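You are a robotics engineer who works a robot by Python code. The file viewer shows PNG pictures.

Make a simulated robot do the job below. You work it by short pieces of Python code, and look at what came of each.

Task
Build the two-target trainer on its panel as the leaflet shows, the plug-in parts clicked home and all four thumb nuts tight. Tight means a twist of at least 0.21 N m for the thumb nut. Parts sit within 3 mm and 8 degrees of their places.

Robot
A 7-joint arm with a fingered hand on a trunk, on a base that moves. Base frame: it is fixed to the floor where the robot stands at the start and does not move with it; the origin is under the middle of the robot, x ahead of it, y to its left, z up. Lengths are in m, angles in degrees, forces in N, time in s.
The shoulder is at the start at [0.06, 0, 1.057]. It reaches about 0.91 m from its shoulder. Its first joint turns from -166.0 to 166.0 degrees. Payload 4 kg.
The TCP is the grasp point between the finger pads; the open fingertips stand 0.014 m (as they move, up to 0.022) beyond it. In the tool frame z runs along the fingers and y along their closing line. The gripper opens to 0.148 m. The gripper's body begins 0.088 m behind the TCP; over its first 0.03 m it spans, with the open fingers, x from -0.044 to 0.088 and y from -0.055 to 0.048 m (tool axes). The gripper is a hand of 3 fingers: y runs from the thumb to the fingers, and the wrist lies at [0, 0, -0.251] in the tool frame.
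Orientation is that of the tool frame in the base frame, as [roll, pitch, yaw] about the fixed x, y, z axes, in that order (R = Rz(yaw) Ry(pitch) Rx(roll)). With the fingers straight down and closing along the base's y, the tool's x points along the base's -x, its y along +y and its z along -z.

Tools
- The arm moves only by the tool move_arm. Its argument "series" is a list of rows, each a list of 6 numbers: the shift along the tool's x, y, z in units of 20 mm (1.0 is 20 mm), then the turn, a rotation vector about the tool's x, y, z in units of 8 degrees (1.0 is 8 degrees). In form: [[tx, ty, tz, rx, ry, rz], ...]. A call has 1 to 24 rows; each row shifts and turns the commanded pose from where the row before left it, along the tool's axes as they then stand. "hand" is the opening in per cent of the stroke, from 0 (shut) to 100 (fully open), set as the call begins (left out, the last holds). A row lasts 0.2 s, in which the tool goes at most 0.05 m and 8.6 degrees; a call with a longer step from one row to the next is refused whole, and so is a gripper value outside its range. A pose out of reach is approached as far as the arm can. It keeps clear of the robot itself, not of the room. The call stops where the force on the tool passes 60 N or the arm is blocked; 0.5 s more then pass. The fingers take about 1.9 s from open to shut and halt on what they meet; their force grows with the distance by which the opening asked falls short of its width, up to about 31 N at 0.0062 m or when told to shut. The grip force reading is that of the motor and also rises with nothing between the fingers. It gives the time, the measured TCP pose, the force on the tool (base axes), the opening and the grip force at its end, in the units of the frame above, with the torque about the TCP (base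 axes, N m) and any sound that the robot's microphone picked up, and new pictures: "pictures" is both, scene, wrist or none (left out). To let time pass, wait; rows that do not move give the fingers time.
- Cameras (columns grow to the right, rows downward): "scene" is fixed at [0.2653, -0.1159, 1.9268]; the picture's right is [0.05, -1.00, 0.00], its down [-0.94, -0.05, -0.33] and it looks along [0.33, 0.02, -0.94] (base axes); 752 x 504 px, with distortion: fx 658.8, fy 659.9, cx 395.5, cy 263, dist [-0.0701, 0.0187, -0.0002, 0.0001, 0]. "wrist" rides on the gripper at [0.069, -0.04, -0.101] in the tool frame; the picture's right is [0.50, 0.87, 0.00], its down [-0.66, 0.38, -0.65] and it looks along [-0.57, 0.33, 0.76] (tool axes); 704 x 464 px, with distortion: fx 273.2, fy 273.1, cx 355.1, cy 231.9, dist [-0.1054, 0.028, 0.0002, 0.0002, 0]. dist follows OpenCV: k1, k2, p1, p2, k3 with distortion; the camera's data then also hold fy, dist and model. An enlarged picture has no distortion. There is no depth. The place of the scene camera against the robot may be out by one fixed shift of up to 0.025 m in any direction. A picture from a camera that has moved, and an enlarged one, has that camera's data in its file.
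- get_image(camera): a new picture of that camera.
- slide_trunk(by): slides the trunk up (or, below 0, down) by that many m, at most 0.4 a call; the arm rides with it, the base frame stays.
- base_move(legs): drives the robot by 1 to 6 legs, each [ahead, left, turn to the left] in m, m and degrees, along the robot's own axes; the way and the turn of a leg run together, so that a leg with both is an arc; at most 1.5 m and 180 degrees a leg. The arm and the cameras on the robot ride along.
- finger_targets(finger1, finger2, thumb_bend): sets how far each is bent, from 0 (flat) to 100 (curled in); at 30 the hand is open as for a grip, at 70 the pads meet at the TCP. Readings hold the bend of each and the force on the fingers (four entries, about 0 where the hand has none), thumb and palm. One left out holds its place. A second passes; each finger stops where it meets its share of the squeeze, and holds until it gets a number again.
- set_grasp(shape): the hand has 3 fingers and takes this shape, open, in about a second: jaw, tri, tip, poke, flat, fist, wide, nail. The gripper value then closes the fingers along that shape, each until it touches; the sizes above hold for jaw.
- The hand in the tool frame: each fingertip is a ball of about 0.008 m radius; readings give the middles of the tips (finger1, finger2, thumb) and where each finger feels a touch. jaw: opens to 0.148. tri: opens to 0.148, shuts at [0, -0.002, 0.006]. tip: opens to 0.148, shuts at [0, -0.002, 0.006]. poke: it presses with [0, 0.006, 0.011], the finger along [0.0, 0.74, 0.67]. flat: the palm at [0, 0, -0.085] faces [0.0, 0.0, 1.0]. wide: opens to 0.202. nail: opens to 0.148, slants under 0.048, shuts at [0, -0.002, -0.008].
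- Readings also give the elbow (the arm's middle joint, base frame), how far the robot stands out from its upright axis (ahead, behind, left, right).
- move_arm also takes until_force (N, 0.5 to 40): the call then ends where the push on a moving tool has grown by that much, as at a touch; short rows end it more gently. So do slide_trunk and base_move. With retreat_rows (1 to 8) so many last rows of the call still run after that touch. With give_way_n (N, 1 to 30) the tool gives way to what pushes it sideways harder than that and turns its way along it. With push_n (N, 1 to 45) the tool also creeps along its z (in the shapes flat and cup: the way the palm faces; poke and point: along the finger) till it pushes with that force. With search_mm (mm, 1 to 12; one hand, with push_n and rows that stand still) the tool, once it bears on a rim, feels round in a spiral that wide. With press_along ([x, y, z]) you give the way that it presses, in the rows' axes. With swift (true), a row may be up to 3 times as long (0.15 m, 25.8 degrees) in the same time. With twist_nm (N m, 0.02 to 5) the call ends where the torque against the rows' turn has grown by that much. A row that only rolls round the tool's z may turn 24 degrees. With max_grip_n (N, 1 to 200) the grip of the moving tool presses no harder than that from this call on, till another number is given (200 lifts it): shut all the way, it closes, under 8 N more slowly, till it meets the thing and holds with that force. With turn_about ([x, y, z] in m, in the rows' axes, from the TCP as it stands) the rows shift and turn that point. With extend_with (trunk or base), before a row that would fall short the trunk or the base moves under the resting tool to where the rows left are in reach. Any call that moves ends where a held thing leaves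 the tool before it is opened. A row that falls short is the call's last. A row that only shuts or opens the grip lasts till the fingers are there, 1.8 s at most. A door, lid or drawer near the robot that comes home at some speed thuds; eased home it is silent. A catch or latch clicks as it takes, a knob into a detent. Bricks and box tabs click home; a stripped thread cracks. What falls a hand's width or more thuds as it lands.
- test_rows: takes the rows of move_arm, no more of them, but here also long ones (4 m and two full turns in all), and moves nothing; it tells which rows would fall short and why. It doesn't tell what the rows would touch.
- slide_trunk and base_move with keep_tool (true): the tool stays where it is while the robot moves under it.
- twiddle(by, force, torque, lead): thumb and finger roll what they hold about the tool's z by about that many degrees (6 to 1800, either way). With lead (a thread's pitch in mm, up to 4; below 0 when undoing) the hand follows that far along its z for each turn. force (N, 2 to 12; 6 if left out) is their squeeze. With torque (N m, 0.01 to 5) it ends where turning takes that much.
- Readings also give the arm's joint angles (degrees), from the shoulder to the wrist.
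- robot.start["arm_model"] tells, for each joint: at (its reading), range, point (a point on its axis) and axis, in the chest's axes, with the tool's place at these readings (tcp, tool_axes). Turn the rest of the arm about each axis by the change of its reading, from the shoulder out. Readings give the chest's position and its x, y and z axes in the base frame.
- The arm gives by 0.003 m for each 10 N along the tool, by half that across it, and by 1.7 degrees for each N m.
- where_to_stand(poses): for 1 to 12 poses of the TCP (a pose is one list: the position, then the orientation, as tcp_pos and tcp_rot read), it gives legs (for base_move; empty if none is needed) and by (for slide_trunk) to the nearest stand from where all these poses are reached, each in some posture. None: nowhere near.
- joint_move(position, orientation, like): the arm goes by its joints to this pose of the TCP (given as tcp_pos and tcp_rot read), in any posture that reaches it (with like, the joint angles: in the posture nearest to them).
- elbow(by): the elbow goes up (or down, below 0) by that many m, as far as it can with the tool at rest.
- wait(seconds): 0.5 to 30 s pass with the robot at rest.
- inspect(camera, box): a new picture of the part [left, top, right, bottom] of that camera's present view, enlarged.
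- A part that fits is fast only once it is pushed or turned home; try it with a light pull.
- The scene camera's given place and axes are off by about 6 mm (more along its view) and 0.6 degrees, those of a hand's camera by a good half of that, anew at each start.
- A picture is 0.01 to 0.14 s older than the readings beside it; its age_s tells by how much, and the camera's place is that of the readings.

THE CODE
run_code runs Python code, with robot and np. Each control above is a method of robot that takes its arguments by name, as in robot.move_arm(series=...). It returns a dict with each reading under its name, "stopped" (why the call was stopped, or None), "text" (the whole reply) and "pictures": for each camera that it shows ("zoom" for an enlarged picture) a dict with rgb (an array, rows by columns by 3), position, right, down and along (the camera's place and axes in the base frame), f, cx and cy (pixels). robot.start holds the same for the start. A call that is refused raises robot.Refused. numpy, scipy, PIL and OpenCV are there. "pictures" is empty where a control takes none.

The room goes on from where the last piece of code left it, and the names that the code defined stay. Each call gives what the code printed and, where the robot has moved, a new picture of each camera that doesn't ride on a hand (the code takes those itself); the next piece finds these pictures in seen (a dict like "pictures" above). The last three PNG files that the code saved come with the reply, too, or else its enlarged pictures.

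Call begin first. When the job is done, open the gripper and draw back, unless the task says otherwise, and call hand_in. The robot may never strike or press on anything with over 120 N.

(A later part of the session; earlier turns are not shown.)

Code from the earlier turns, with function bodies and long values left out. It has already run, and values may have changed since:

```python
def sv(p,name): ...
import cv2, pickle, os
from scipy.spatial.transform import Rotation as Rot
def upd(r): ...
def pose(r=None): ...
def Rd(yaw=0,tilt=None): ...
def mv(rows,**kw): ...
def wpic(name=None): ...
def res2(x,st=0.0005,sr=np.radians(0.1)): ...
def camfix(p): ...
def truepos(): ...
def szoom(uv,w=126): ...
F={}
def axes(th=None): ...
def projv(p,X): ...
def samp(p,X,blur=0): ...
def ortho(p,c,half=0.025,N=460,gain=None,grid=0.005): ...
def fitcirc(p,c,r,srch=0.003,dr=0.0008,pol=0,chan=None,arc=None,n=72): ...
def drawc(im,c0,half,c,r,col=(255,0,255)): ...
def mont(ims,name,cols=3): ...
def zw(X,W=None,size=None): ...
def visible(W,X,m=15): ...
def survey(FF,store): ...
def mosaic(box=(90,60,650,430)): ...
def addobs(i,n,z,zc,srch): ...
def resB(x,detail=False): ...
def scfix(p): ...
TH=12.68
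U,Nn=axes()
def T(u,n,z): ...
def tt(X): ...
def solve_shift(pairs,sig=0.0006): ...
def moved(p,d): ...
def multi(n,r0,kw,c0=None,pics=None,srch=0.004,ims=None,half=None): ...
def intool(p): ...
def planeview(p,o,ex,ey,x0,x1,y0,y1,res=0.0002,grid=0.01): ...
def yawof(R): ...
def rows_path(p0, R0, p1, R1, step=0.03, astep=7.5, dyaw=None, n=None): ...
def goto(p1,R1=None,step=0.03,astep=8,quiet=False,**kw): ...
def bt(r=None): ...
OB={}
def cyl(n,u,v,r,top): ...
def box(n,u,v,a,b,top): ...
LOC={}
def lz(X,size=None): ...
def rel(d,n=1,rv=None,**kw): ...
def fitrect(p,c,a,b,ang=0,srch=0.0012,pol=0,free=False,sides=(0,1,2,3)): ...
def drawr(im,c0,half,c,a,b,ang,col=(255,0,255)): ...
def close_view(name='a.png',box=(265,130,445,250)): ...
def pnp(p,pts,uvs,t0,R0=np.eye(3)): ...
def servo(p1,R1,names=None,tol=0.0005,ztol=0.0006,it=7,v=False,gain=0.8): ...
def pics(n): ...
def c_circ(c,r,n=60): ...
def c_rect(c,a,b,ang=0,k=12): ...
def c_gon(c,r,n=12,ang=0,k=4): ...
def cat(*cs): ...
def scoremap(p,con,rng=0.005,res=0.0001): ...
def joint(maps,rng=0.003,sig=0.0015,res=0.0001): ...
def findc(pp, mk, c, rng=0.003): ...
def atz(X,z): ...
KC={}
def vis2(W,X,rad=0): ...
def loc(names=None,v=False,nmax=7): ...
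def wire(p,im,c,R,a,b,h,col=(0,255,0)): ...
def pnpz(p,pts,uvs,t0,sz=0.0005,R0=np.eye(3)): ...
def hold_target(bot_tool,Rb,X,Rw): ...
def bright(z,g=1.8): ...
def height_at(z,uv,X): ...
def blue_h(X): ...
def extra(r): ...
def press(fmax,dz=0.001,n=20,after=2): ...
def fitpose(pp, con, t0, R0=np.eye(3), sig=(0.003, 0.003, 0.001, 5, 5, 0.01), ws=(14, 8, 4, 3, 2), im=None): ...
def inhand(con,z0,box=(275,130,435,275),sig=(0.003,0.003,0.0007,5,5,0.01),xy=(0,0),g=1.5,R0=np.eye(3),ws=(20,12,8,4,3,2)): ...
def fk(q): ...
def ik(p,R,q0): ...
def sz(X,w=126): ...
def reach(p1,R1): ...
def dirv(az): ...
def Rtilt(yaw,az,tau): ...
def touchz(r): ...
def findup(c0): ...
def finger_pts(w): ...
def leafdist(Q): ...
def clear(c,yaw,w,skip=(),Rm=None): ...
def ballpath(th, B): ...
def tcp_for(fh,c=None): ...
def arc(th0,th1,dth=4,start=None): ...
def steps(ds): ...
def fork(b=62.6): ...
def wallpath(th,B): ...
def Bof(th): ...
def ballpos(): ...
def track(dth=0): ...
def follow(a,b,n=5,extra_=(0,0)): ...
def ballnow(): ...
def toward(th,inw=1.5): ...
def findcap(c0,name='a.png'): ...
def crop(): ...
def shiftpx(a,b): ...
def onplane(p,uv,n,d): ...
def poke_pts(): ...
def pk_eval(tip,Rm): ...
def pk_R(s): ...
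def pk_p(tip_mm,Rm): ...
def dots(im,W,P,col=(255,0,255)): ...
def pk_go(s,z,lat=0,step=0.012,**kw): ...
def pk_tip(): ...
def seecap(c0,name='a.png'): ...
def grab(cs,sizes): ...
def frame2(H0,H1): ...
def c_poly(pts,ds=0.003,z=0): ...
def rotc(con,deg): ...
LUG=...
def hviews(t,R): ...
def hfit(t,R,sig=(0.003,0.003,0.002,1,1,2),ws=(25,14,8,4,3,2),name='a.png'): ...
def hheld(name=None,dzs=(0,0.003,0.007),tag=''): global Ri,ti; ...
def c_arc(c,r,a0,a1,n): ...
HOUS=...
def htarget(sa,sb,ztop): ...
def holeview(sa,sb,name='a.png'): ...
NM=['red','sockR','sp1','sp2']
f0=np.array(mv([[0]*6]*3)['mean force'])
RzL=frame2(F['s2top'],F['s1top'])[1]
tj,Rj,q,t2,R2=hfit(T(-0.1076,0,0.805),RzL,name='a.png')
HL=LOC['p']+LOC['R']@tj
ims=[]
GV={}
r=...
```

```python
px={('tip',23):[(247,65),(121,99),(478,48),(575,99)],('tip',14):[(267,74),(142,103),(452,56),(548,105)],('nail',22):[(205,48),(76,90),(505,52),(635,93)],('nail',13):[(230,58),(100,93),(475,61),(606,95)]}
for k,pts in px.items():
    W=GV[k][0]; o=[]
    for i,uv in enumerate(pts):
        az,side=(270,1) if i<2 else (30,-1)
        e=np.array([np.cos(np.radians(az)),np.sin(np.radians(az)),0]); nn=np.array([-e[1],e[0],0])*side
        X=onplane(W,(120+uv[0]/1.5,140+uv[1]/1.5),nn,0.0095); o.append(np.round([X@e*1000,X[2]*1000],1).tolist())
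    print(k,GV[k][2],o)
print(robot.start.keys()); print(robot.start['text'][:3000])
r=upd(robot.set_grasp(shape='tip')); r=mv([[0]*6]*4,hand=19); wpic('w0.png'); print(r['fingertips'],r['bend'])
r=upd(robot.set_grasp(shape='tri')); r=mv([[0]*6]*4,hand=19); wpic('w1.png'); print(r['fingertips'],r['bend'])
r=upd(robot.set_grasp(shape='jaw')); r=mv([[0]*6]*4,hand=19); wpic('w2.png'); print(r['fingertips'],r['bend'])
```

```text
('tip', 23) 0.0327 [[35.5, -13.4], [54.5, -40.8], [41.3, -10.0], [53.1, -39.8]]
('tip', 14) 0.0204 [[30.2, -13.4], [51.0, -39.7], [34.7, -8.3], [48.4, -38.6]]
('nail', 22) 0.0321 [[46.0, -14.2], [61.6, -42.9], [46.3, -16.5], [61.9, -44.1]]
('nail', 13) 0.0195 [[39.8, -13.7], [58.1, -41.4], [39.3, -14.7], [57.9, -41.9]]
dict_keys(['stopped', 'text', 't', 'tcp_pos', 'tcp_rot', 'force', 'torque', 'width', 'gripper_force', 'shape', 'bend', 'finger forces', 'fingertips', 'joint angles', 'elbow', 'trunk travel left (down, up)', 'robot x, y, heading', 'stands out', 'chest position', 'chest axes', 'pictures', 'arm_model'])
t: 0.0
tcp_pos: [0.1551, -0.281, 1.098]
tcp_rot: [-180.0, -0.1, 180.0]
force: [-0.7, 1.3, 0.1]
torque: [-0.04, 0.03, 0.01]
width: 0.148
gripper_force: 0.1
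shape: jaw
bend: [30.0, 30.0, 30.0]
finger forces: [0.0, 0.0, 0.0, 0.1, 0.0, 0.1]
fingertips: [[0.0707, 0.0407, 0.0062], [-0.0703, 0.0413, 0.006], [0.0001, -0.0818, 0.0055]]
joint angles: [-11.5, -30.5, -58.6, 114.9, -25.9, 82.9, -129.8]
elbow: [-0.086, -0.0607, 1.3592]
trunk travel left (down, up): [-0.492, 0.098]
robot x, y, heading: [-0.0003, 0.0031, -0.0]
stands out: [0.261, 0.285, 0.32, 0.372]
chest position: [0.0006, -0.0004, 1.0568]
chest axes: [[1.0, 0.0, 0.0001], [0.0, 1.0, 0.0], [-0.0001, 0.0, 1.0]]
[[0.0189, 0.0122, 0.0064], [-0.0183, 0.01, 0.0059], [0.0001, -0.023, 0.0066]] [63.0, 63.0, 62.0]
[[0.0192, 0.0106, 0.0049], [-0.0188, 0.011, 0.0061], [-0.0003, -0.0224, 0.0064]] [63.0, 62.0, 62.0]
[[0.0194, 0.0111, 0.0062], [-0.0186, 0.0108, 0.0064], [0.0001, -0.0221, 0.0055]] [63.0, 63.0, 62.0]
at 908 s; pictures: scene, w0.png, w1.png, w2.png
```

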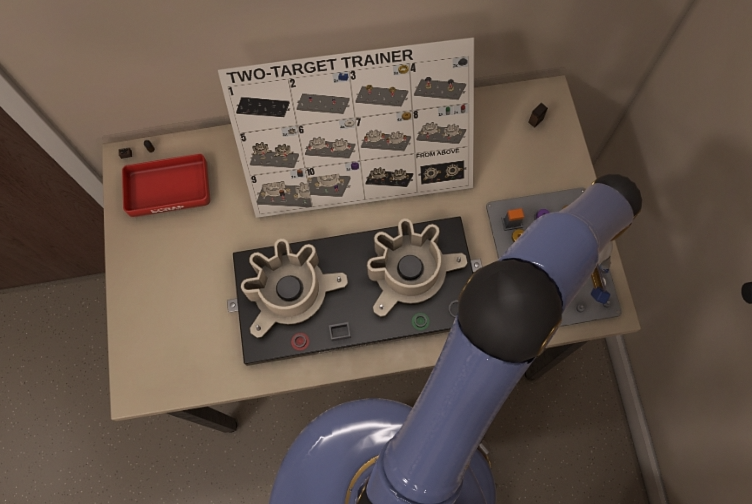

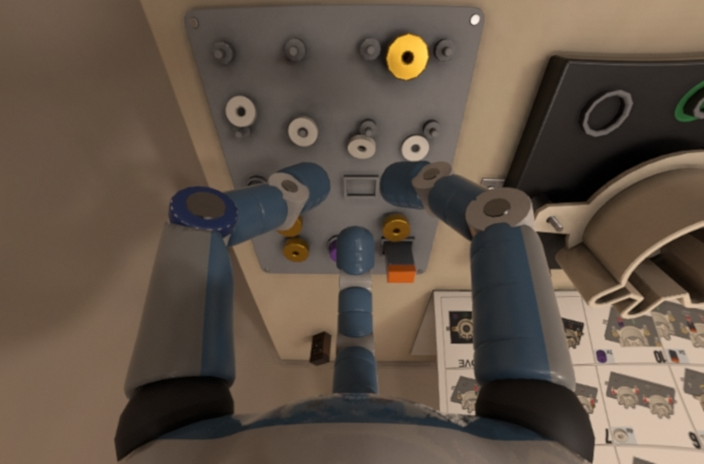

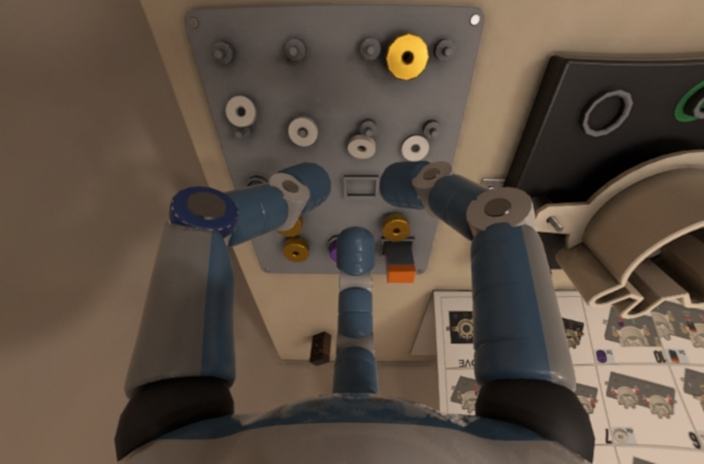

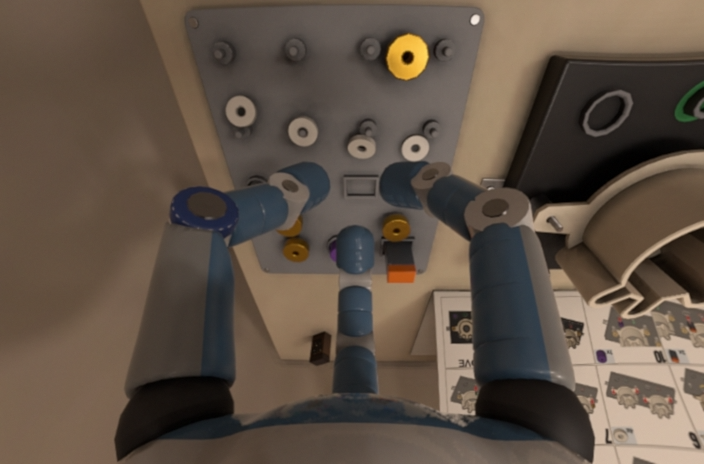

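```python
def chain(w,shape,thumb):
    r=w/2+8
    if shape=='nail': return [(r,-8),(39.5+(w-19.5)*0.53,-14-(w-19.5)*0.07),(58+(w-19.5)*0.3,-41.7-(w-19.5)*0.14),(40,-84)]
    if thumb: return [(r,6.5),(30.2+(w-20.4)*0.43,-13.4),(51+(w-20.4)*0.285,-39.7-(w-20.4)*0.06),(40,-84)]
    return [(r,6.5),(34.7+(w-20.4)*0.53,-8.3-(w-20.4)*0.13),(48.4+(w-20.4)*0.38,-38.6-(w-20.4)*0.09),(40,-84)]
def hand_pts(w,shape='tip'):
    out=[]
    for az in (30,150,270):
        ch=chain(w,shape,az==270); c,s=np.cos(np.radians(az)),np.sin(np.radians(az))
        for (a,b),ra,rb in zip(zip(ch[:-1],ch[1:]),(8.5,9,10),(9,10,11)):
            for k in np.linspace(0,1,10):
                q=np.array(a)+(np.array(b)-np.array(a))*k; out.append([q[0]*c,q[0]*s,q[1],ra+(rb-ra)*k])
    out+=[[0,0,-105,48],[0,0,-135,50],[0,0,-170,45],[75,-43,-110,22]]
    return np.array(out)
for k in [k for k in OB if k[:2] in('hF','hN') or k[:4] in ('boss','blue','ring','capL','capR') or k in('pinL','pinR')]: OB.pop(k)
HC=[np.array([-107.8,-0.3]),np.array([108.2,0.1])]
def housdist(Q):
    best=np.full(len(Q),1e9)
    for c in HC:
        d=Q[:,:2]-c; h=np.linalg.norm(d,axis=1)-51.5
        for a in (45,90,135,180):
            e=np.array([np.cos(np.radians(a)),np.sin(np.radians(a))]); s=np.clip(d@e,40,65); h=np.minimum(h,np.linalg.norm(d-s[:,None]*e,axis=1)-12)
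        best=np.minimum(best,np.hypot(np.maximum(h,0),np.maximum(Q[:,2]-855.5,0))+np.minimum(h,0)*(Q[:,2]<855.5))
        hp=np.linalg.norm(d,axis=1)-63.5
        best=np.minimum(best,np.hypot(np.maximum(hp,0),np.maximum(Q[:,2]-805.3,0)))
    return best
def clear2(c,Rm,w,shape='tip',skip=(),only_h=False):
    P=hand_pts(w,shape); Wd=P[:,:3]@Rm.T; Q=np.c_[Wd@U,Wd@Nn,Wd[:,2]]+c
    best=(round(float((housdist(Q)-P[:,3]).min()),1),'housing')
    if only_h: return best[0]
    best=min(best,(round(float((leafdist(Q)-P[:,3]).min()),1),'leaflet'))
    for n,o in OB.items():
        if n in skip: continue
        if o[0]=='c': h=np.maximum(np.hypot(Q[:,0]-o[1],Q[:,1]-o[2])-o[3],0)
        else: h=np.hypot(np.maximum(np.abs(Q[:,0]-o[1])-o[3],0),np.maximum(np.abs(Q[:,1]-o[2])-o[4],0))
        best=min(best,(round(float((np.hypot(h,np.maximum(Q[:,2]-o[-1],0))-P[:,3]).min()),1),n))
    return best
SP={i:tt(F[f's{i}top'])*1000 for i in (1,2,3,4)}
yaws=list(range(-120,0,5)); print('yaw   ',yaws)
for i in (1,2,3,4):
    for lab,z,w,sh in [('nut',828,32,'tip'),('wtip',824,28,'tip'),('wnail',813,30,'nail')]:
        print(i,lab,[int(round(clear2(np.r_[SP[i][:2],z],Rd(TH+y),w,sh,only_h=True))) for y in yaws])
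```

```text
yaw    [-120, -115, -110, -105, -100, -95, -90, -85, -80, -75, -70, -65, -60, -55, -50, -45, -40, -35, -30, -25, -20, -15, -10, -5]
1 nut [2, -2, -5, -9, -12, -15, -17, -19, -20, -21, -20, -19, -17, -15, -12, -9, -7, -7, -7, -7, -6, -4, 0, 4]
1 wtip [2, -2, -6, -9, -12, -15, -17, -19, -20, -20, -20, -19, -17, -15, -12, -9, -7, -8, -8, -8, -6, -4, 0, 4]
1 wnail [0, -5, -10, -14, -19, -24, -27, -30, -32, -33, -32, -30, -27, -24, -19, -17, -18, -19, -19, -18, -14, -9, -3, 2]
2 nut [-7, -6, -7, -7, -7, -7, -8, -11, -14, -17, -19, -20, -20, -20, -19, -17, -14, -12, -8, -5, -1, 0, -3, -4]
2 wtip [-7, -7, -7, -8, -8, -7, -8, -11, -14, -17, -18, -20, -20, -20, -18, -17, -14, -12, -8, -5, -1, -1, -4, -6]
2 wnail [-19, -16, -18, -19, -19, -18, -17, -19, -23, -27, -30, -32, -32, -32, -30, -27, -23, -19, -14, -9, -4, -6, -11, -16]
3 nut [3, -1, -5, -8, -11, -14, -17, -18, -20, -20, -20, -18, -17, -14, -11, -8, -6, -7, -7, -7, -5, -3, 1, 4]
3 wtip [3, -1, -5, -8, -11, -14, -16, -18, -19, -20, -19, -18, -16, -14, -11, -8, -7, -7, -8, -7, -6, -3, 0, 4]
3 wnail [1, -4, -9, -14, -19, -23, -27, -30, -32, -32, -32, -30, -26, -23, -18, -17, -18, -19, -19, -18, -13, -8, -3, 2]
4 nut [-4, -6, -7, -7, -7, -7, -9, -12, -15, -18, -20, -21, -21, -21, -19, -18, -15, -12, -9, -5, -2, 2, 3, 0]
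4 wtip [-4, -6, -8, -8, -8, -7, -9, -12, -15, -17, -19, -20, -21, -20, -19, -17, -15, -12, -9, -6, -2, 2, 3, 0]
4 wnail [-9, -14, -18, -19, -19, -18, -17, -19, -24, -28, -31, -32, -33, -32, -30, -27, -24, -19, -14, -10, -5, 1, 2, -4]
at 908 s; pictures: none, as the robot has not moved
```

```python
r=upd(robot.set_grasp(shape='tip')); r=mv([[0]*6]*4,hand=19); bt(r)
try:
    r=upd(robot.twiddle(by=40,force=3)); print(r['text'])
except Exception as e: print('ERR',e)
wpic('w.png')
for i in (1,2,3,4):
    for tau in (0,6,10,14):
        best=[]
        for y in range(-120,0,4):
            for az in (range(0,360,20) if tau else [0]):
                best.append((clear2(np.r_[SP[i][:2],828],Rtilt(y,az,tau),32,'tip',only_h=True),y,az))
        print(i,tau,sorted(best,reverse=True)[:3])
```

```text
t=912.0 T=[360.6 -59.4 880.9] yaw-TH=-30.0 tilt=(0.4,-0.0) F=(0.7,0.3,0.8) Tq=[0.02, -0.01, -0.02] w=0.0273 g=0.0 q7=-113.3 stop=None | mean force: [0.03, 0.24, 0.06]
t: 915.8
tcp_pos: [0.6161, -0.4017, 0.8809]
tcp_rot: [-179.6, 0.2, 162.7]
force: [0.2, -0.3, -0.6]
mean force: [-0.1, 0.02, -0.12]
torque: [-0.01, 0.01, 0.01]
width: 0.0
gripper_force: 2.4
shape: tip
bend: [70.0, 70.0, 70.0]
finger forces: [0.0, 0.0, 0.1, 0.0, 0.0, 0.0]
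fingertips: [[0.007, 0.0041, 0.0073], [-0.0063, 0.0037, 0.0062], [-0.0003, -0.0074, 0.0068]]
joint angles: [35.5, 32.8, -13.4, 99.9, 9.2, 48.2, -113.3]
elbow: [0.4108, -0.2312, 1.3187]
trunk travel left (down, up): [-0.491, 0.099]
robot x, y, heading: [0.1606, -0.1502, 12.3]
stands out: [0.448, 0.346, 0.32, 0.396]
chest position: [0.1612, -0.1521, 1.055]
chest axes: [[0.9769, 0.2136, -0.0001], [-0.2136, 0.9769, 0.0], [0.0001, 0.0, 1.0]]
fingers rolled: 0.0
strokes: 0
stopped: the jaws are shut, and hold nothing
1 0 [(4.4, -4, 0), (2.4, -120, 0), (1.3, -8, 0)]
1 6 [(7.7, -4, 60), (7.6, -4, 40), (7.5, -4, 80)]
1 10 [(9.7, -4, 60), (9.5, -4, 80), (9.5, -4, 40)]
1 14 [(11.4, -4, 60), (10.9, -4, 80), (10.9, -4, 40)]
2 0 [(0.4, -16, 0), (-1.2, -20, 0), (-1.9, -12, 0)]
2 6 [(2.9, -12, 20), (2.6, -16, 80), (2.4, -12, 40)]
2 10 [(3.6, -12, 60), (3.6, -16, 80), (3.0, -20, 120)]
2 14 [(4.7, -12, 60), (4.3, -16, 80), (4.0, -20, 120)]
3 0 [(5.2, -4, 0), (3.0, -120, 0), (2.1, -8, 0)]
3 6 [(8.5, -4, 60), (8.4, -4, 40), (8.3, -4, 80)]
3 10 [(10.5, -4, 60), (10.3, -4, 80), (10.3, -4, 40)]
3 14 [(12.2, -4, 60), (11.7, -4, 40), (11.3, -4, 80)]
4 0 [(4.9, -12, 0), (1.9, -8, 0), (1.6, -16, 0)]
4 6 [(7.9, -12, 160), (7.8, -12, 140), (7.6, -12, 180)]
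4 10 [(9.0, -12, 160), (8.9, -12, 180), (8.7, -12, 140)]
4 14 [(9.9, -12, 180), (9.8, -12, 160), (9.5, -8, 160)]
at 916 s; pictures: scene, w.png
```

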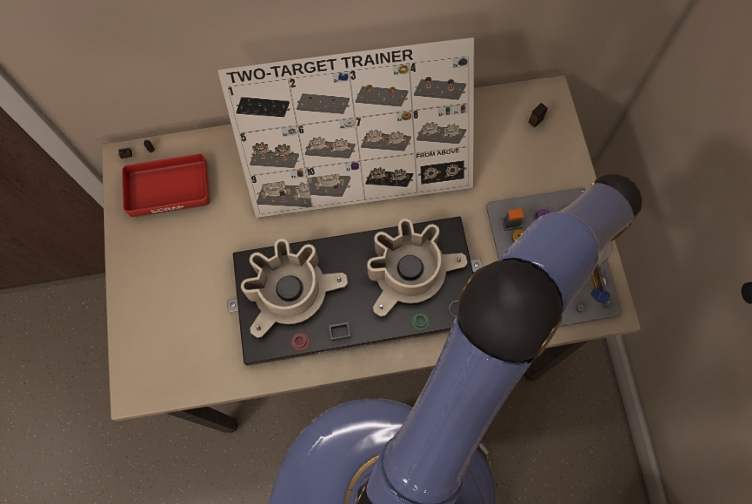

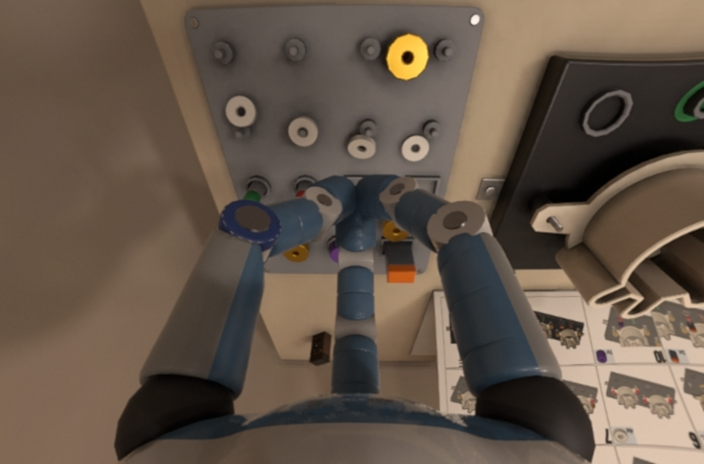

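```python
mv([[0]*6]*3,hand=30)
WV=[]
WP={'w1':T(0.3138,-0.0435,0.7688),'w2':T(0.358,-0.045,0.771),'w3':T(0.403,-0.0599,0.7769),'w4':T(0.451,-0.074,0.771),'nD':T(0.328,-0.112,0.779)}
for u,n,yw in [(0.345,-0.035,-30),(0.43,-0.045,-30),(0.40,-0.06,-120)]:
    goto(T(u,n,0.845),Rd(TH+yw),quiet=True); loc(v=True)
    WV.append({k:lz(c,0.04) for k,c in WP.items() if vis2(LOC['W'],c)}); print(list(WV[-1]))
ims=[cv2.resize(bright(v[k],1.0)[:,120:584],(340,340),interpolation=cv2.INTER_AREA) if k in v else np.zeros((340,340,3),np.uint8) for v in WV for k in ['w1','w2','w3','w4']]
mont(ims,'a.png',4)
```

```text
loc [345.3  -33.66 844.12] yaw -30.11 tilt -0.17 -0.25 ['w3:0.67', 'w1:0.81', 'nest:0.55', 'nest1:0.30', 'st4:0.18', 'buzz:0.73', 'lug4:0.49', 'pu:0.57'] d [ 0.8 -0.3 -0.5]
['w1', 'w2', 'w3', 'w4', 'nD']
loc [432.66 -45.39 845.77] yaw -30.05 tilt 0.00 -0.00 ['w3:0.78', 'w1:0.85', 'pu:0.73', 'scrBR:0.26'] d [-1.8 -0.4 -0.5]
['w1', 'w2', 'w3', 'w4', 'nD']
loc [401.24 -61.59 844.15] yaw -119.89 tilt 0.17 0.15 ['w1:0.30', 'w3:0.74', 'nest:0.55', 'pu:0.75'] d [ 0.1 -0.4  0.9]
['w1', 'w2', 'w3', 'w4', 'nD']
at 922 s; pictures: scene, a.png
```

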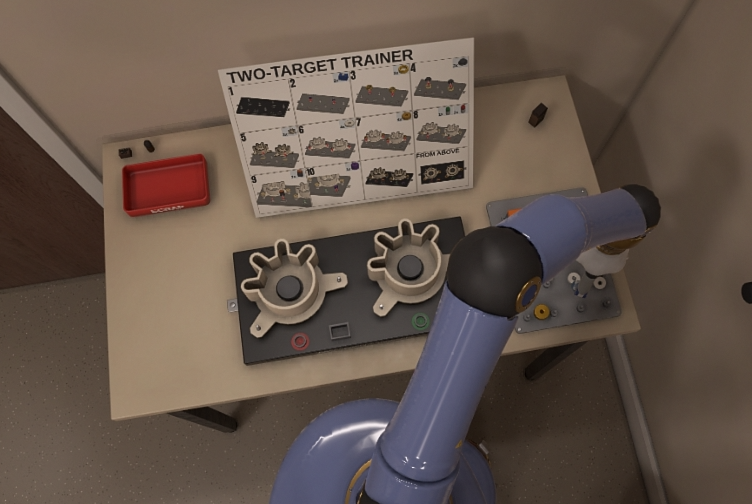

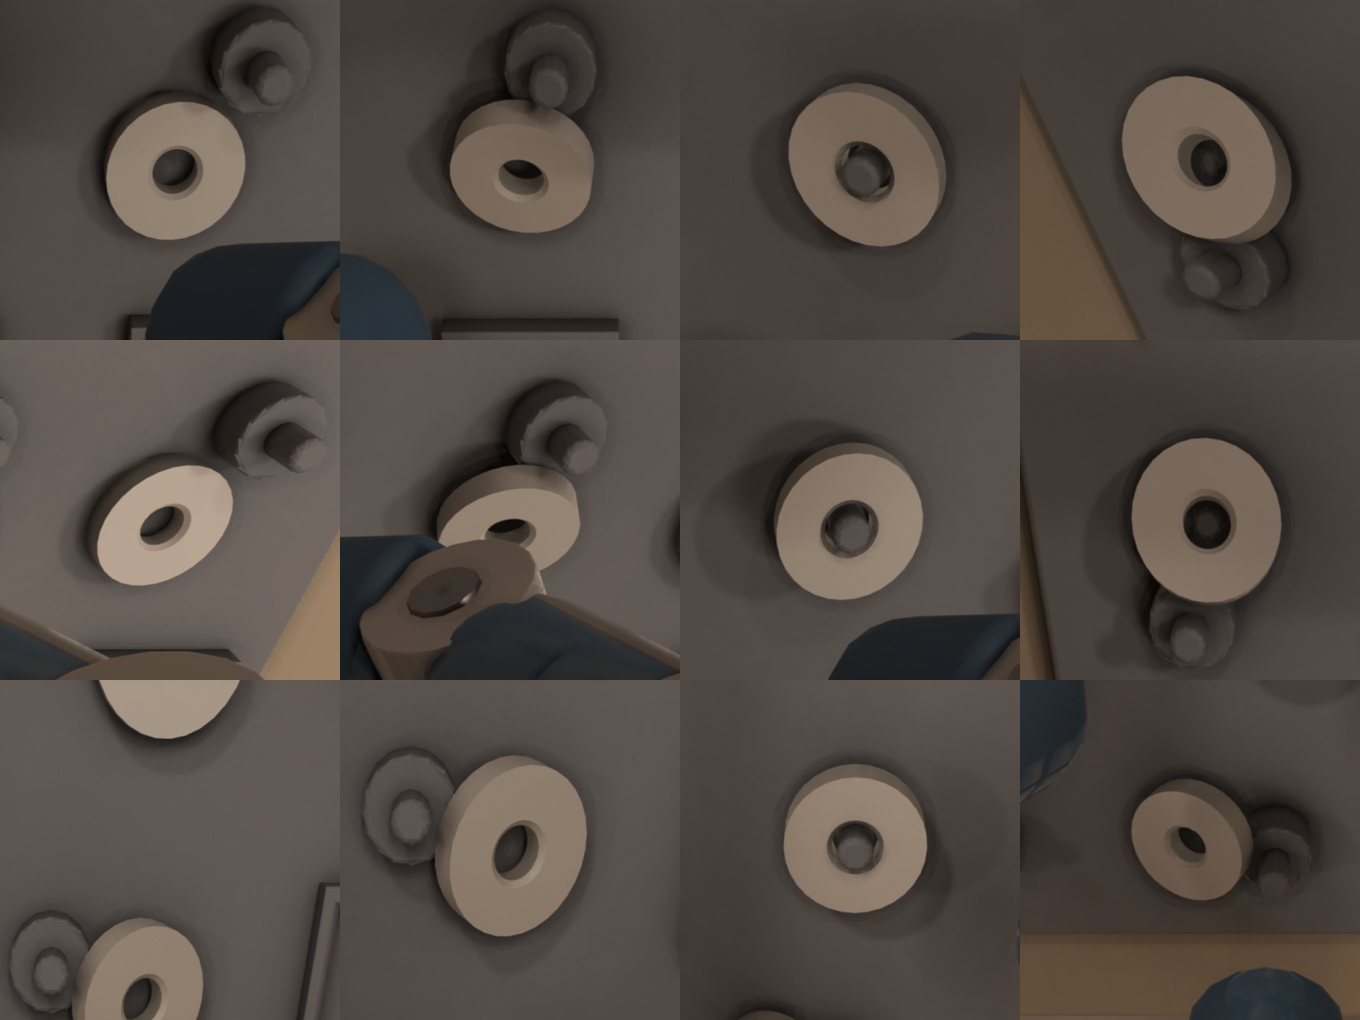

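```python
c,r_,q=fitcirc(WV[2]['w3'],WP['w3'],0.011,srch=0.002,dr=0.0008); print(tt(c)*1000,r_,q)
c2_,r2_,q=fitcirc(WV[2]['w3'],c,0.0042,srch=0.0005,dr=0.0006); print(tt(c2_)*1000,r2_,q)
WASH=cat(c_circ([0,0,0],0.011,48),c_circ([0,0,0],0.0042,24))
def tiltR(az,tau): return Rot.from_rotvec(np.cross([0,0,1.],dirv(az))*np.radians(tau)).as_matrix()
WPOSE={}; ims=[]
for k,t0,R0,vs in [('w1',WP['w1'],np.eye(3),[0,1]),('w2',T(0.3585,-0.0415,0.7725),tiltR(70,22),[0,2]),('w3',WP['w3'],np.eye(3),[0,1,2]),('w4',T(0.451,-0.076,0.7725),tiltR(-95,22),[0,1])]:
    pp=[WV[i][k] for i in vs]
    t,R,q=fitpose(pp,WASH,t0,R0,sig=(0.004,0.004,0.003,10,10,0.01),ws=(40,30,20,14,8,4,3,2)); n_=R[:,2]
    WPOSE[k]=(t,R); print(k,np.round(tt(t)*1000,2),'tilt %.1f toward %.0f'%(np.degrees(np.arccos(n_[2])),np.degrees(np.arctan2(n_@Nn,n_@U))),round(q,2))
    for z in pp[:2]:
        im=bright(z,1.0).copy(); dots(im,z,WASH[0]@R.T+t); ims.append(cv2.resize(im[:,120:584],(340,340),interpolation=cv2.INTER_AREA))
mont(ims,'a.png',4)
```

```text
[403.052  -59.9306 776.9   ] 0.011036588219998748 0.9861111111111112
[403.0595 -59.9264 776.9   ] 0.004361864052187791 1.0
w1 [313.74 -43.41 768.75] tilt 0.7 toward -74 0.79
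w2 [358.09 -44.18 772.55] tilt 23.5 toward 77 0.78
w3 [403.01 -59.97 776.96] tilt 0.6 toward -125 0.81
w4 [449.44 -76.05 772.92] tilt 24.0 toward -101 0.63
at 922 s; pictures: a.png
```

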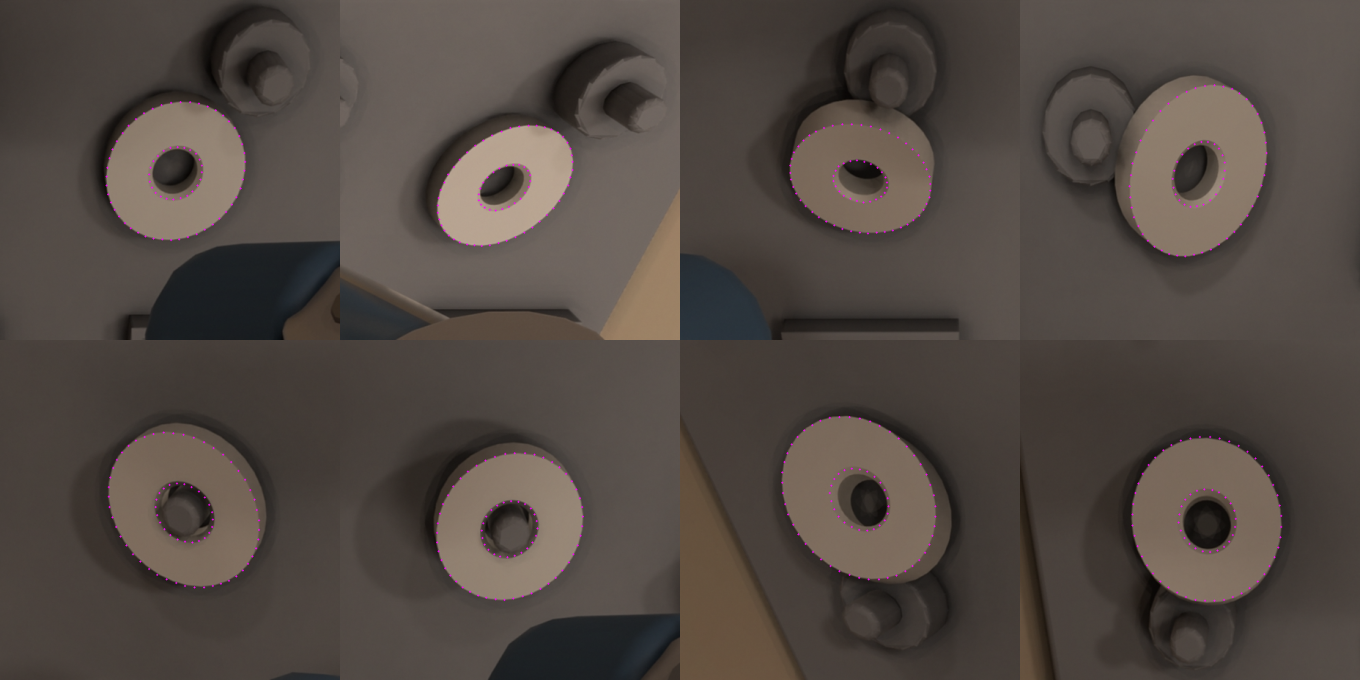

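```python
nL=len(LUG[0])
KC['lug2']=(HOUS[0][:nL]@RzL.T+HL,HOUS[1][:nL]@RzL.T); KC['lug1']=(HOUS[0][nL:2*nL]@RzL.T+HL,HOUS[1][nL:2*nL]@RzL.T)
for k in ['lug1','lug2','lug3','lug4']:
    m=np.ones(nL,bool); m[-30:]=False; KC[k]=(KC[k][0][m],KC[k][1][m]) if len(KC[k][0])==nL else KC[k]
cyl('w2',358,-45,11.5,777); cyl('w4',449.5,-75,11.5,777.5)
print([(y,clear2(np.array([403,-60,781.4]),Rd(TH+y),32,skip=('w3','tray','ped02','peg02','table'))) for y in range(-120,0,15)])
for i in (1,2,3,4):
    for tau in (0,5,8):
        best=[]
        for y in range(-28,8,2):
            for az in (range(0,360,15) if tau else [0]):
                Rm=Rtilt(y,az,tau); c=np.r_[SP[i][:2],817.5]-0.001*7000*np.array([Rm[:,2]@U,Rm[:,2]@Nn,Rm[2,2]])
                best.append((clear2(c,Rm,25,'tip',only_h=True),y,az))
        print(i,tau,sorted(best,reverse=True)[:3])
sv(WV[0]['nD'],'a.png')
```

```text
[(-120, (1.9, 'w4')), (-105, (4.7, 'w2')), (-90, (-0.6, 'w2')), (-75, (-1.8, 'w2')), (-60, (1.4, 'w2')), (-45, (-0.9, 'ledR')), (-30, (-2.9, 'ledR')), (-15, (1.8, 'w4'))]
1 0 [(4.7, -4, 0), (4.3, -2, 0), (3.2, -6, 0)]
1 5 [(8.4, -4, 60), (8.3, -4, 75), (8.3, -4, 45)]
1 8 [(10.5, -4, 45), (10.2, -4, 60), (10.0, -4, 30)]
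2 0 [(0.6, -18, 0), (0.1, -16, 0), (-1.0, -20, 0)]
2 5 [(2.8, -16, 75), (2.6, -12, 15), (2.6, -14, 45)]
2 8 [(3.6, -14, 60), (3.6, -20, 120), (3.4, -16, 75)]
3 0 [(5.5, -4, 0), (4.9, -2, 0), (4.0, -6, 0)]
3 5 [(9.2, -4, 60), (9.1, -4, 75), (9.1, -4, 45)]
3 8 [(11.2, -4, 45), (10.8, -4, 60), (10.8, -4, 30)]
4 0 [(4.9, -12, 0), (3.8, -10, 0), (3.3, -14, 0)]
4 5 [(8.4, -12, 150), (8.3, -12, 165), (8.2, -12, 135)]
4 8 [(10.0, -12, 165), (9.9, -12, 180), (9.7, -10, 165)]
at 922 s; pictures: a.png
```

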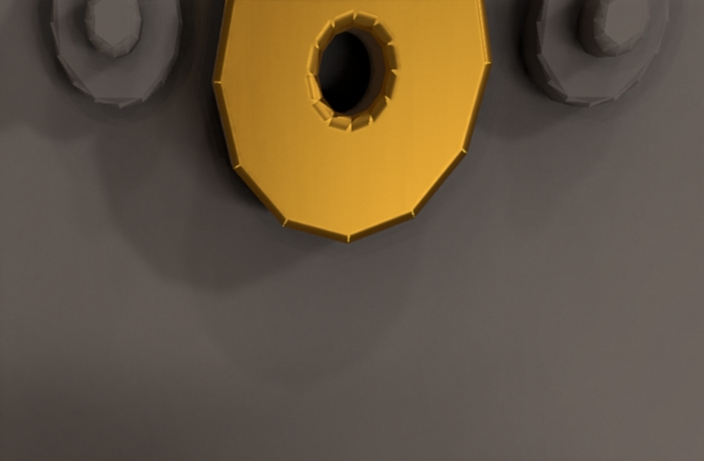

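```python
Rg=Rd(TH+13); print(clear2(np.array([403,-60,781.4]),Rg,30,skip=('w3','tray','ped02','peg02','table')))
mv([[0]*6]*2,hand=21)
goto(T(0.403,-0.06,0.83),Rd(TH-50),quiet=True); goto(T(0.403,-0.06,0.81),Rg)
loc(v=True)
c=WPOSE['w3'][0]
rel(atz(c,0.792)-LOC['p'],n=3,rest=1)
def wfit(z0,sigz=0.003,xy=(0,0),R0=np.eye(3),sa=0.5,ws=(30,20,12,8,4,3,2)):
    return inhand(WASH,z0,box=(305,140,405,225),sig=(0.003,0.003,sigz,sa,sa,0.01),g=1.0,xy=xy,R0=R0,ws=ws)
for zt in (0.008,0.0046):
    p,R=pose(); t,Rb,im=wfit(p[2]-0.7769)
    r=rel(R@(t-np.array([0,0,zt])),n=2,rest=2); print(np.round(tt(r['tcp_pos'])*1000,1),r['mean force'])
t,Rb,im=wfit(0.0046); sv(im,'a.png'); loc(v=True); wpic('w.png')
```

```text
(5.9, 'w2')
t=927.3 T=[402.5 -58.3 808.7] yaw-TH=12.9 tilt=(-0.3,-0.2) F=(0.7,-0.3,-1.3) Tq=[-0.03, 0.01, -0.01] w=0.0315 g=0.0 q7=-152.3 stop=None
loc [403.9  -59.15 808.9 ] yaw 12.96 tilt -0.17 -0.12 ['w3:0.53', 'nest:0.12', 'w1:0.79', 'nest1:0.34', 'pu:0.74', 'buzz:0.17'] d [-0.3  0.6  0.2]
inhand [ 0.7   0.06 14.26] [ 0.4 -0.1 -0. ] 0.76
[401.9 -61.7 785.4] [0.08, -0.34, 0.08]
inhand [-0.46 -0.85  8.02] [ 0.3 -0.2 -0. ] 0.79
[402.7 -61.5 781.7] [0.49, 0.21, -0.41]
inhand [-0.6  -0.39  4.57] [ 0.1 -0.4 -0. ] 0.71
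loc [402.92 -60.62 781.53] yaw 12.87 tilt -0.37 -0.16 ['w3:0.68', 'nest:0.18', 'w1:0.78', 'nest1:0.32', 'pu:0.27', 'scrBR:0.20', 'buzz:0.39'] d [-0.3 -0.5  0.6]
at 930 s; pictures: scene, a.png, w.png
```

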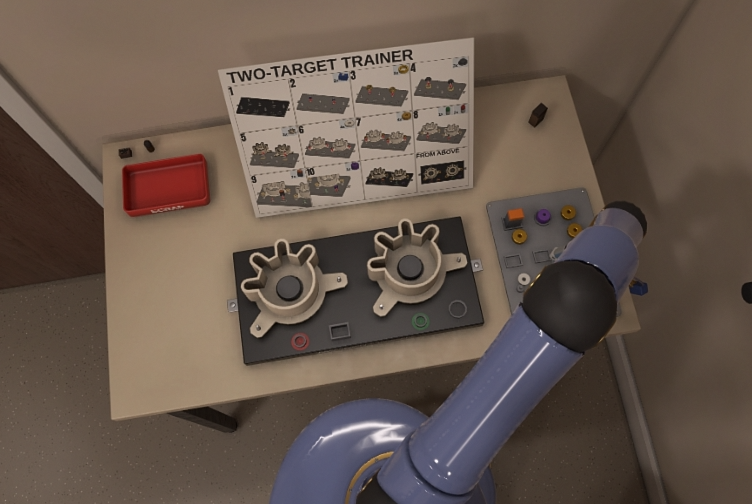

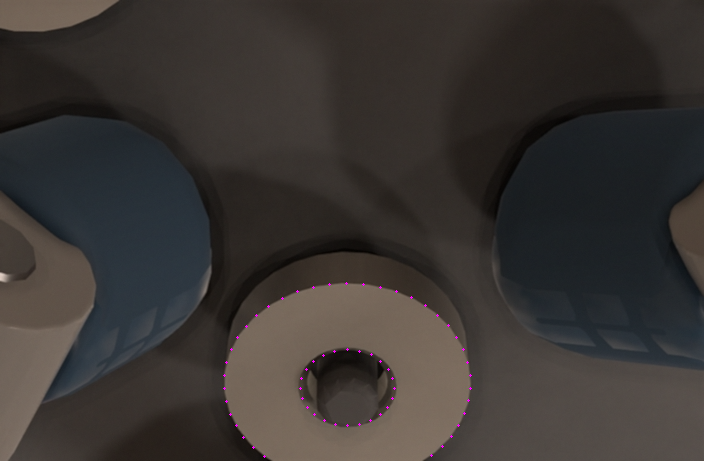

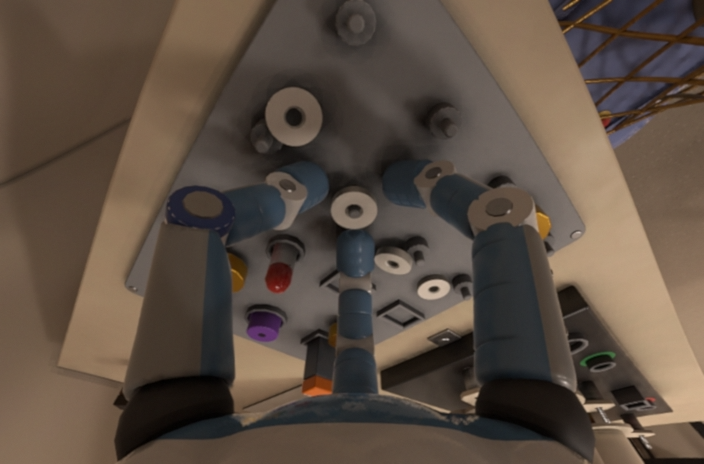

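```python
def wfit(z0,sigz=0.003,xy=(0,0),R0=np.eye(3),sa=0.5,ws=(30,20,12,8,4,3,2),box=(305,168,405,243)):
    return inhand(WASH,z0,box=box,sig=(0.003,0.003,sigz,sa,sa,0.01),g=1.0,xy=xy,R0=R0,ws=ws)
KC.pop('w3')
r=rel([0,0,-0.0007],rest=2); bt(r)
r=mv([[0]*6]*4,hand=0,max_grip_n=4); bt(r); r=mv([[0]*6]*2)
t,Rb,im0=wfit(0.004,sa=5)
r=rel([0,0,0.012],n=4,rest=1); bt(r)
t,Rb,im=wfit(0.004,sa=5); mont([im0,im],'a.png')
```

```text
t=930.8 T=[403.5 -60.8 780.6] yaw-TH=12.8 tilt=(-0.3,-0.2) F=(-0.4,0.2,-0.1) Tq=[0.0, -0.01, -0.01] w=0.0315 g=0.0 q7=-152.2 stop=None | mean force: [0.03, -0.37, 0.23]
t=932.4 T=[403.4 -60.8 780.5] yaw-TH=12.8 tilt=(-0.3,-0.2) F=(0.8,-0.3,-0.2) Tq=[-0.02, -0.01, -0.01] w=0.0192 g=3.8 q7=-152.2 stop=None | mean force: [0.29, -0.17, 0.13] | touch: [[0.0101, 0.0051, 0.0063], [-0.0103, 0.0058, 0.0054], [-0.0009, -0.0109, 0.0065]]
inhand [-0.1  -0.08  3.09] [ 0.2 -1.5 -0. ] 0.68
t=934.0 T=[401.1 -59.5 794.5] yaw-TH=12.8 tilt=(-0.3,-0.2) F=(-0.9,0.0,1.1) Tq=[-0.03, -0.03, -0.04] w=0.0189 g=4.1 q7=-151.9 stop=None | touch: [[0.009, 0.0049, 0.0058], [-0.0098, 0.0063, 0.0046], [-0.0002, -0.0115, 0.0065]]
inhand [-0.2  -0.13  3.2 ] [-0.1 -1.9  0. ] 0.71
at 934 s; pictures: scene, a.png
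```

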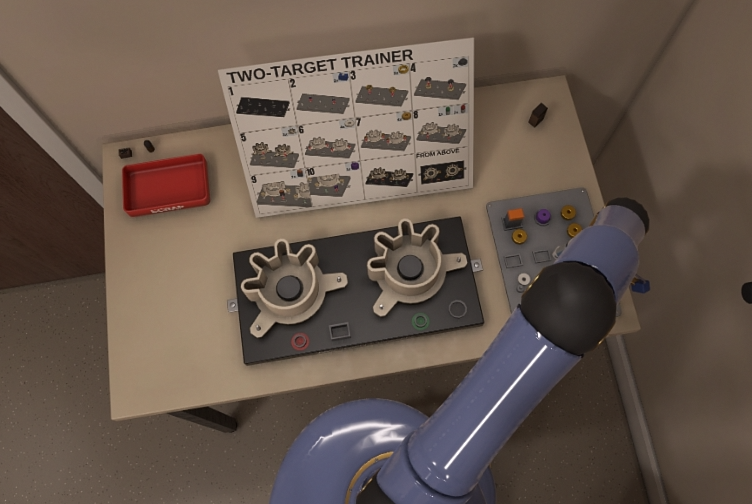

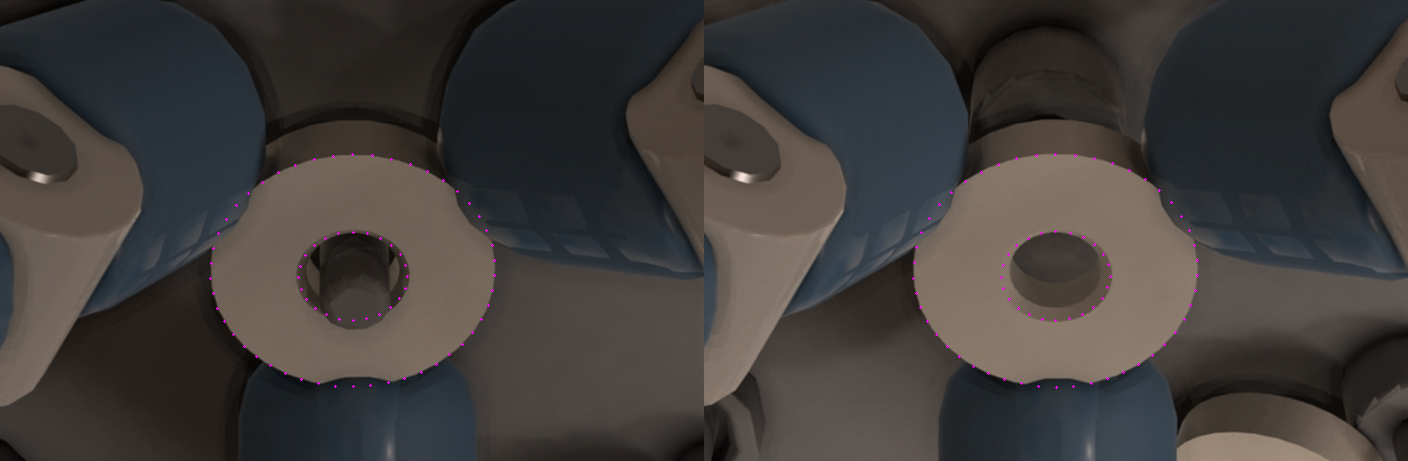

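```python
def carry(way,wmin,step=0.014):
    for w_ in way:
        Rm=w_[3] if isinstance(w_[3],np.ndarray) else Rd(TH+w_[3])
        r=goto(T(w_[0]/1000,w_[1]/1000,w_[2]/1000),Rm,step=step,astep=4,quiet=True)
        if r['width']<wmin: bt(r); raise RuntimeError('lost')
    bt(r); return r
OB.pop('w3')
R2_=Rtilt(-14,60,8)
carry([(395,-62,835,12),(340,-70,860,8),(270,-80,878,0),(200,-85,880,-5),(130,-85,880,-10),(60,-75,880,-14),(0,-40,880,-14),(-20,-1,878,R2_)],0.016)
t,Rb,im=wfit(0.0032,sa=5); sv(im,'a.png'); loc(v=True); wpic('w.png')
```

```text
t=945.5 T=[-18.5   0.1 878. ] yaw-TH=-13.7 tilt=(4.1,7.0) F=(0.4,0.7,0.5) Tq=[-0.02, -0.02, 0.0] w=0.0196 g=3.6 q7=-58.2 stop=None | touch: [[0.0093, 0.0051, 0.0056], [-0.0094, 0.0065, 0.0065], [-0.0001, -0.0099, 0.0048]]
inhand [-0.39  0.29  3.01] [ 1.4  0.1 -0. ] 0.61
loc [-18.13   0.5  877.31] yaw -13.74 tilt 4.00 6.97 ['st3:0.34', 'lug3:0.34', 'st2:0.38', 'rect:0.21', 'lug2:0.52', 'sockR:0.76', 'red:0.51', 'st1:0.52', 'lug1:0.29'] d [ 0.1  1.2 -0.8]
at 945 s; pictures: scene, a.png, w.png
```

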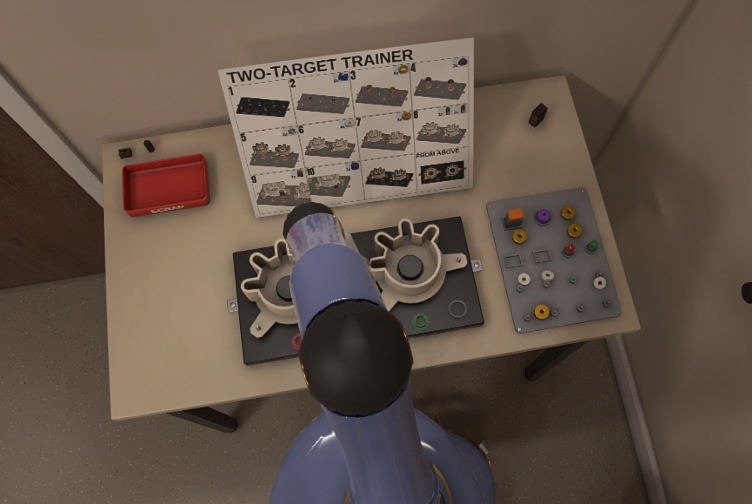

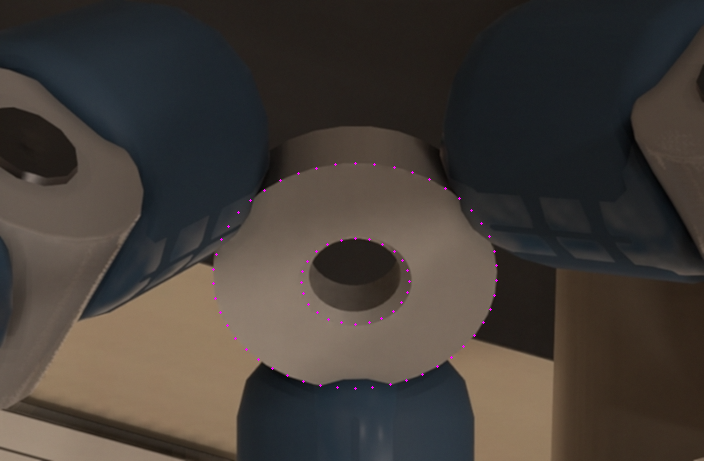

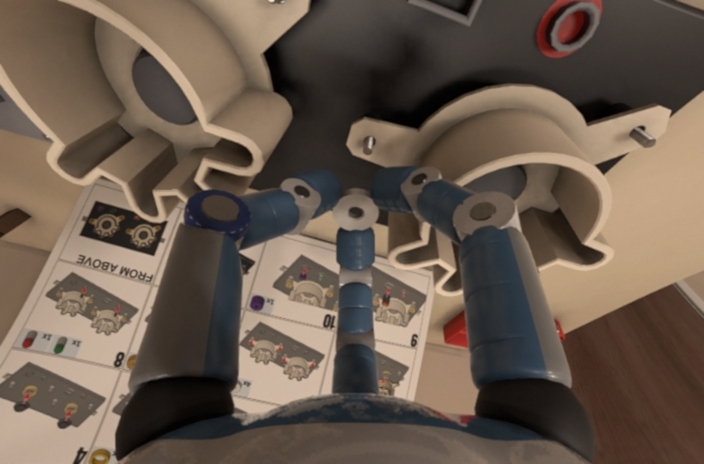

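```python
def wtarget(i,zb,Rm,h=0.005):
    bot=t+Rb@np.array([0,0,h]); return atz(F[f's{i}top'],zb)-Rm@bot
def wview(i,name='a.png',zs=0.820,con=None):
    z=lz(atz(F[f's{i}top'],0.818),0.05); im=bright(z,1.1).copy(); dots(im,z,c_circ(atz(F[f's{i}top'],zs),0.0021,20)[0],(0,255,0)); dots(im,z,c_circ(atz(F[f's{i}top'],0.8053),0.003,20)[0],(0,255,0))
    dots(im,z,((con or WASH)[0]@Rb.T+t)@LOC['R'].T+LOC['p']); sv(im,name)
pt=wtarget(2,0.836,R2_); print(clear2(tt(pt)*1000,R2_,20,only_h=True))
r=rel(pt-LOC['p'],n=6,rest=1,until_force=3); bt(r); loc(v=True); wview(2,'b.png')
pt=wtarget(2,0.8225,R2_); print(clear2(tt(pt)*1000,R2_,20,only_h=True))
r=rel(pt-LOC['p'],n=4,rest=1,until_force=3); bt(r); print(r['finger forces'])
servo(pt,R2_,it=3,v=True); wview(2); wpic('w.png')
```

```text
6.5
t=947.4 T=[-17.4  -1.9 842.5] yaw-TH=-13.7 tilt=(4.0,7.0) F=(0.1,0.3,0.4) Tq=[0.01, 0.01, 0.05] w=0.0195 g=3.8 q7=-56.0 stop=None | touch: [[0.0087, 0.0049, 0.006], [-0.0095, 0.0074, 0.0055], [-0.0002, -0.01, 0.0045]]
loc [-18.08  -1.65 842.26] yaw -13.82 tilt 4.05 7.01 ['st3:0.72', 'lug3:0.45', 'rect:0.13', 'lug2:0.37', 'sockR:0.68', 'red:0.53'] d [-0.6  1.   1.2]
4.6
t=948.6 T=[-20.5  -2.7 830.8] yaw-TH=-13.7 tilt=(4.1,7.0) F=(-0.4,0.2,0.3) Tq=[-0.04, -0.01, -0.04] w=0.0194 g=4.0 q7=-54.8 stop=None | touch: [[0.0096, 0.0051, 0.0058], [-0.0094, 0.0062, 0.0049], [0.0002, -0.0106, 0.0063]]
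[3.2, 3.7, 0.0, 0.0, 2.9, 0.0]
loc [-20.6   -2.03 830.46] yaw -13.69 tilt 4.09 7.00 ['st3:0.66', 'rect:0.23', 'lug3:0.46', 'lug2:0.14', 'sockR:0.77', 'red:0.61'] d [-0.2  0.9  0.5]
loc [-19.48  -2.18 830.28] yaw -13.78 tilt 4.01 6.96 ['st3:0.69', 'rect:0.32', 'lug3:0.48', 'st2:0.15', 'lug2:0.19', 'sockR:0.80', 'red:0.67'] d [ 0.2  1.  -0.3]
loc [-20.47  -1.05 830.27] yaw -13.68 tilt 4.02 7.16 ['st3:0.70', 'rect:0.27', 'lug3:0.42', 'lug2:0.15', 'sockR:0.79', 'red:0.57'] d [-0.1 -0.6 -0.4]
loc [-20.43  -0.89 830.86] yaw -13.79 tilt 4.01 7.04 ['st3:0.68', 'rect:0.33', 'lug3:0.42', 'lug2:0.20', 'sockR:0.81', 'red:0.52'] d [ 0.1  1.3 -1. ]
servo 2 [ 0.48 -0.52 -0.47] ang 0.15 ['st3:0.68', 'rect:0.33', 'lug3:0.42', 'lug2:0.20', 'sockR:0.81', 'red:0.52']
at 950 s; pictures: scene, b.png, a.png, w.png
```

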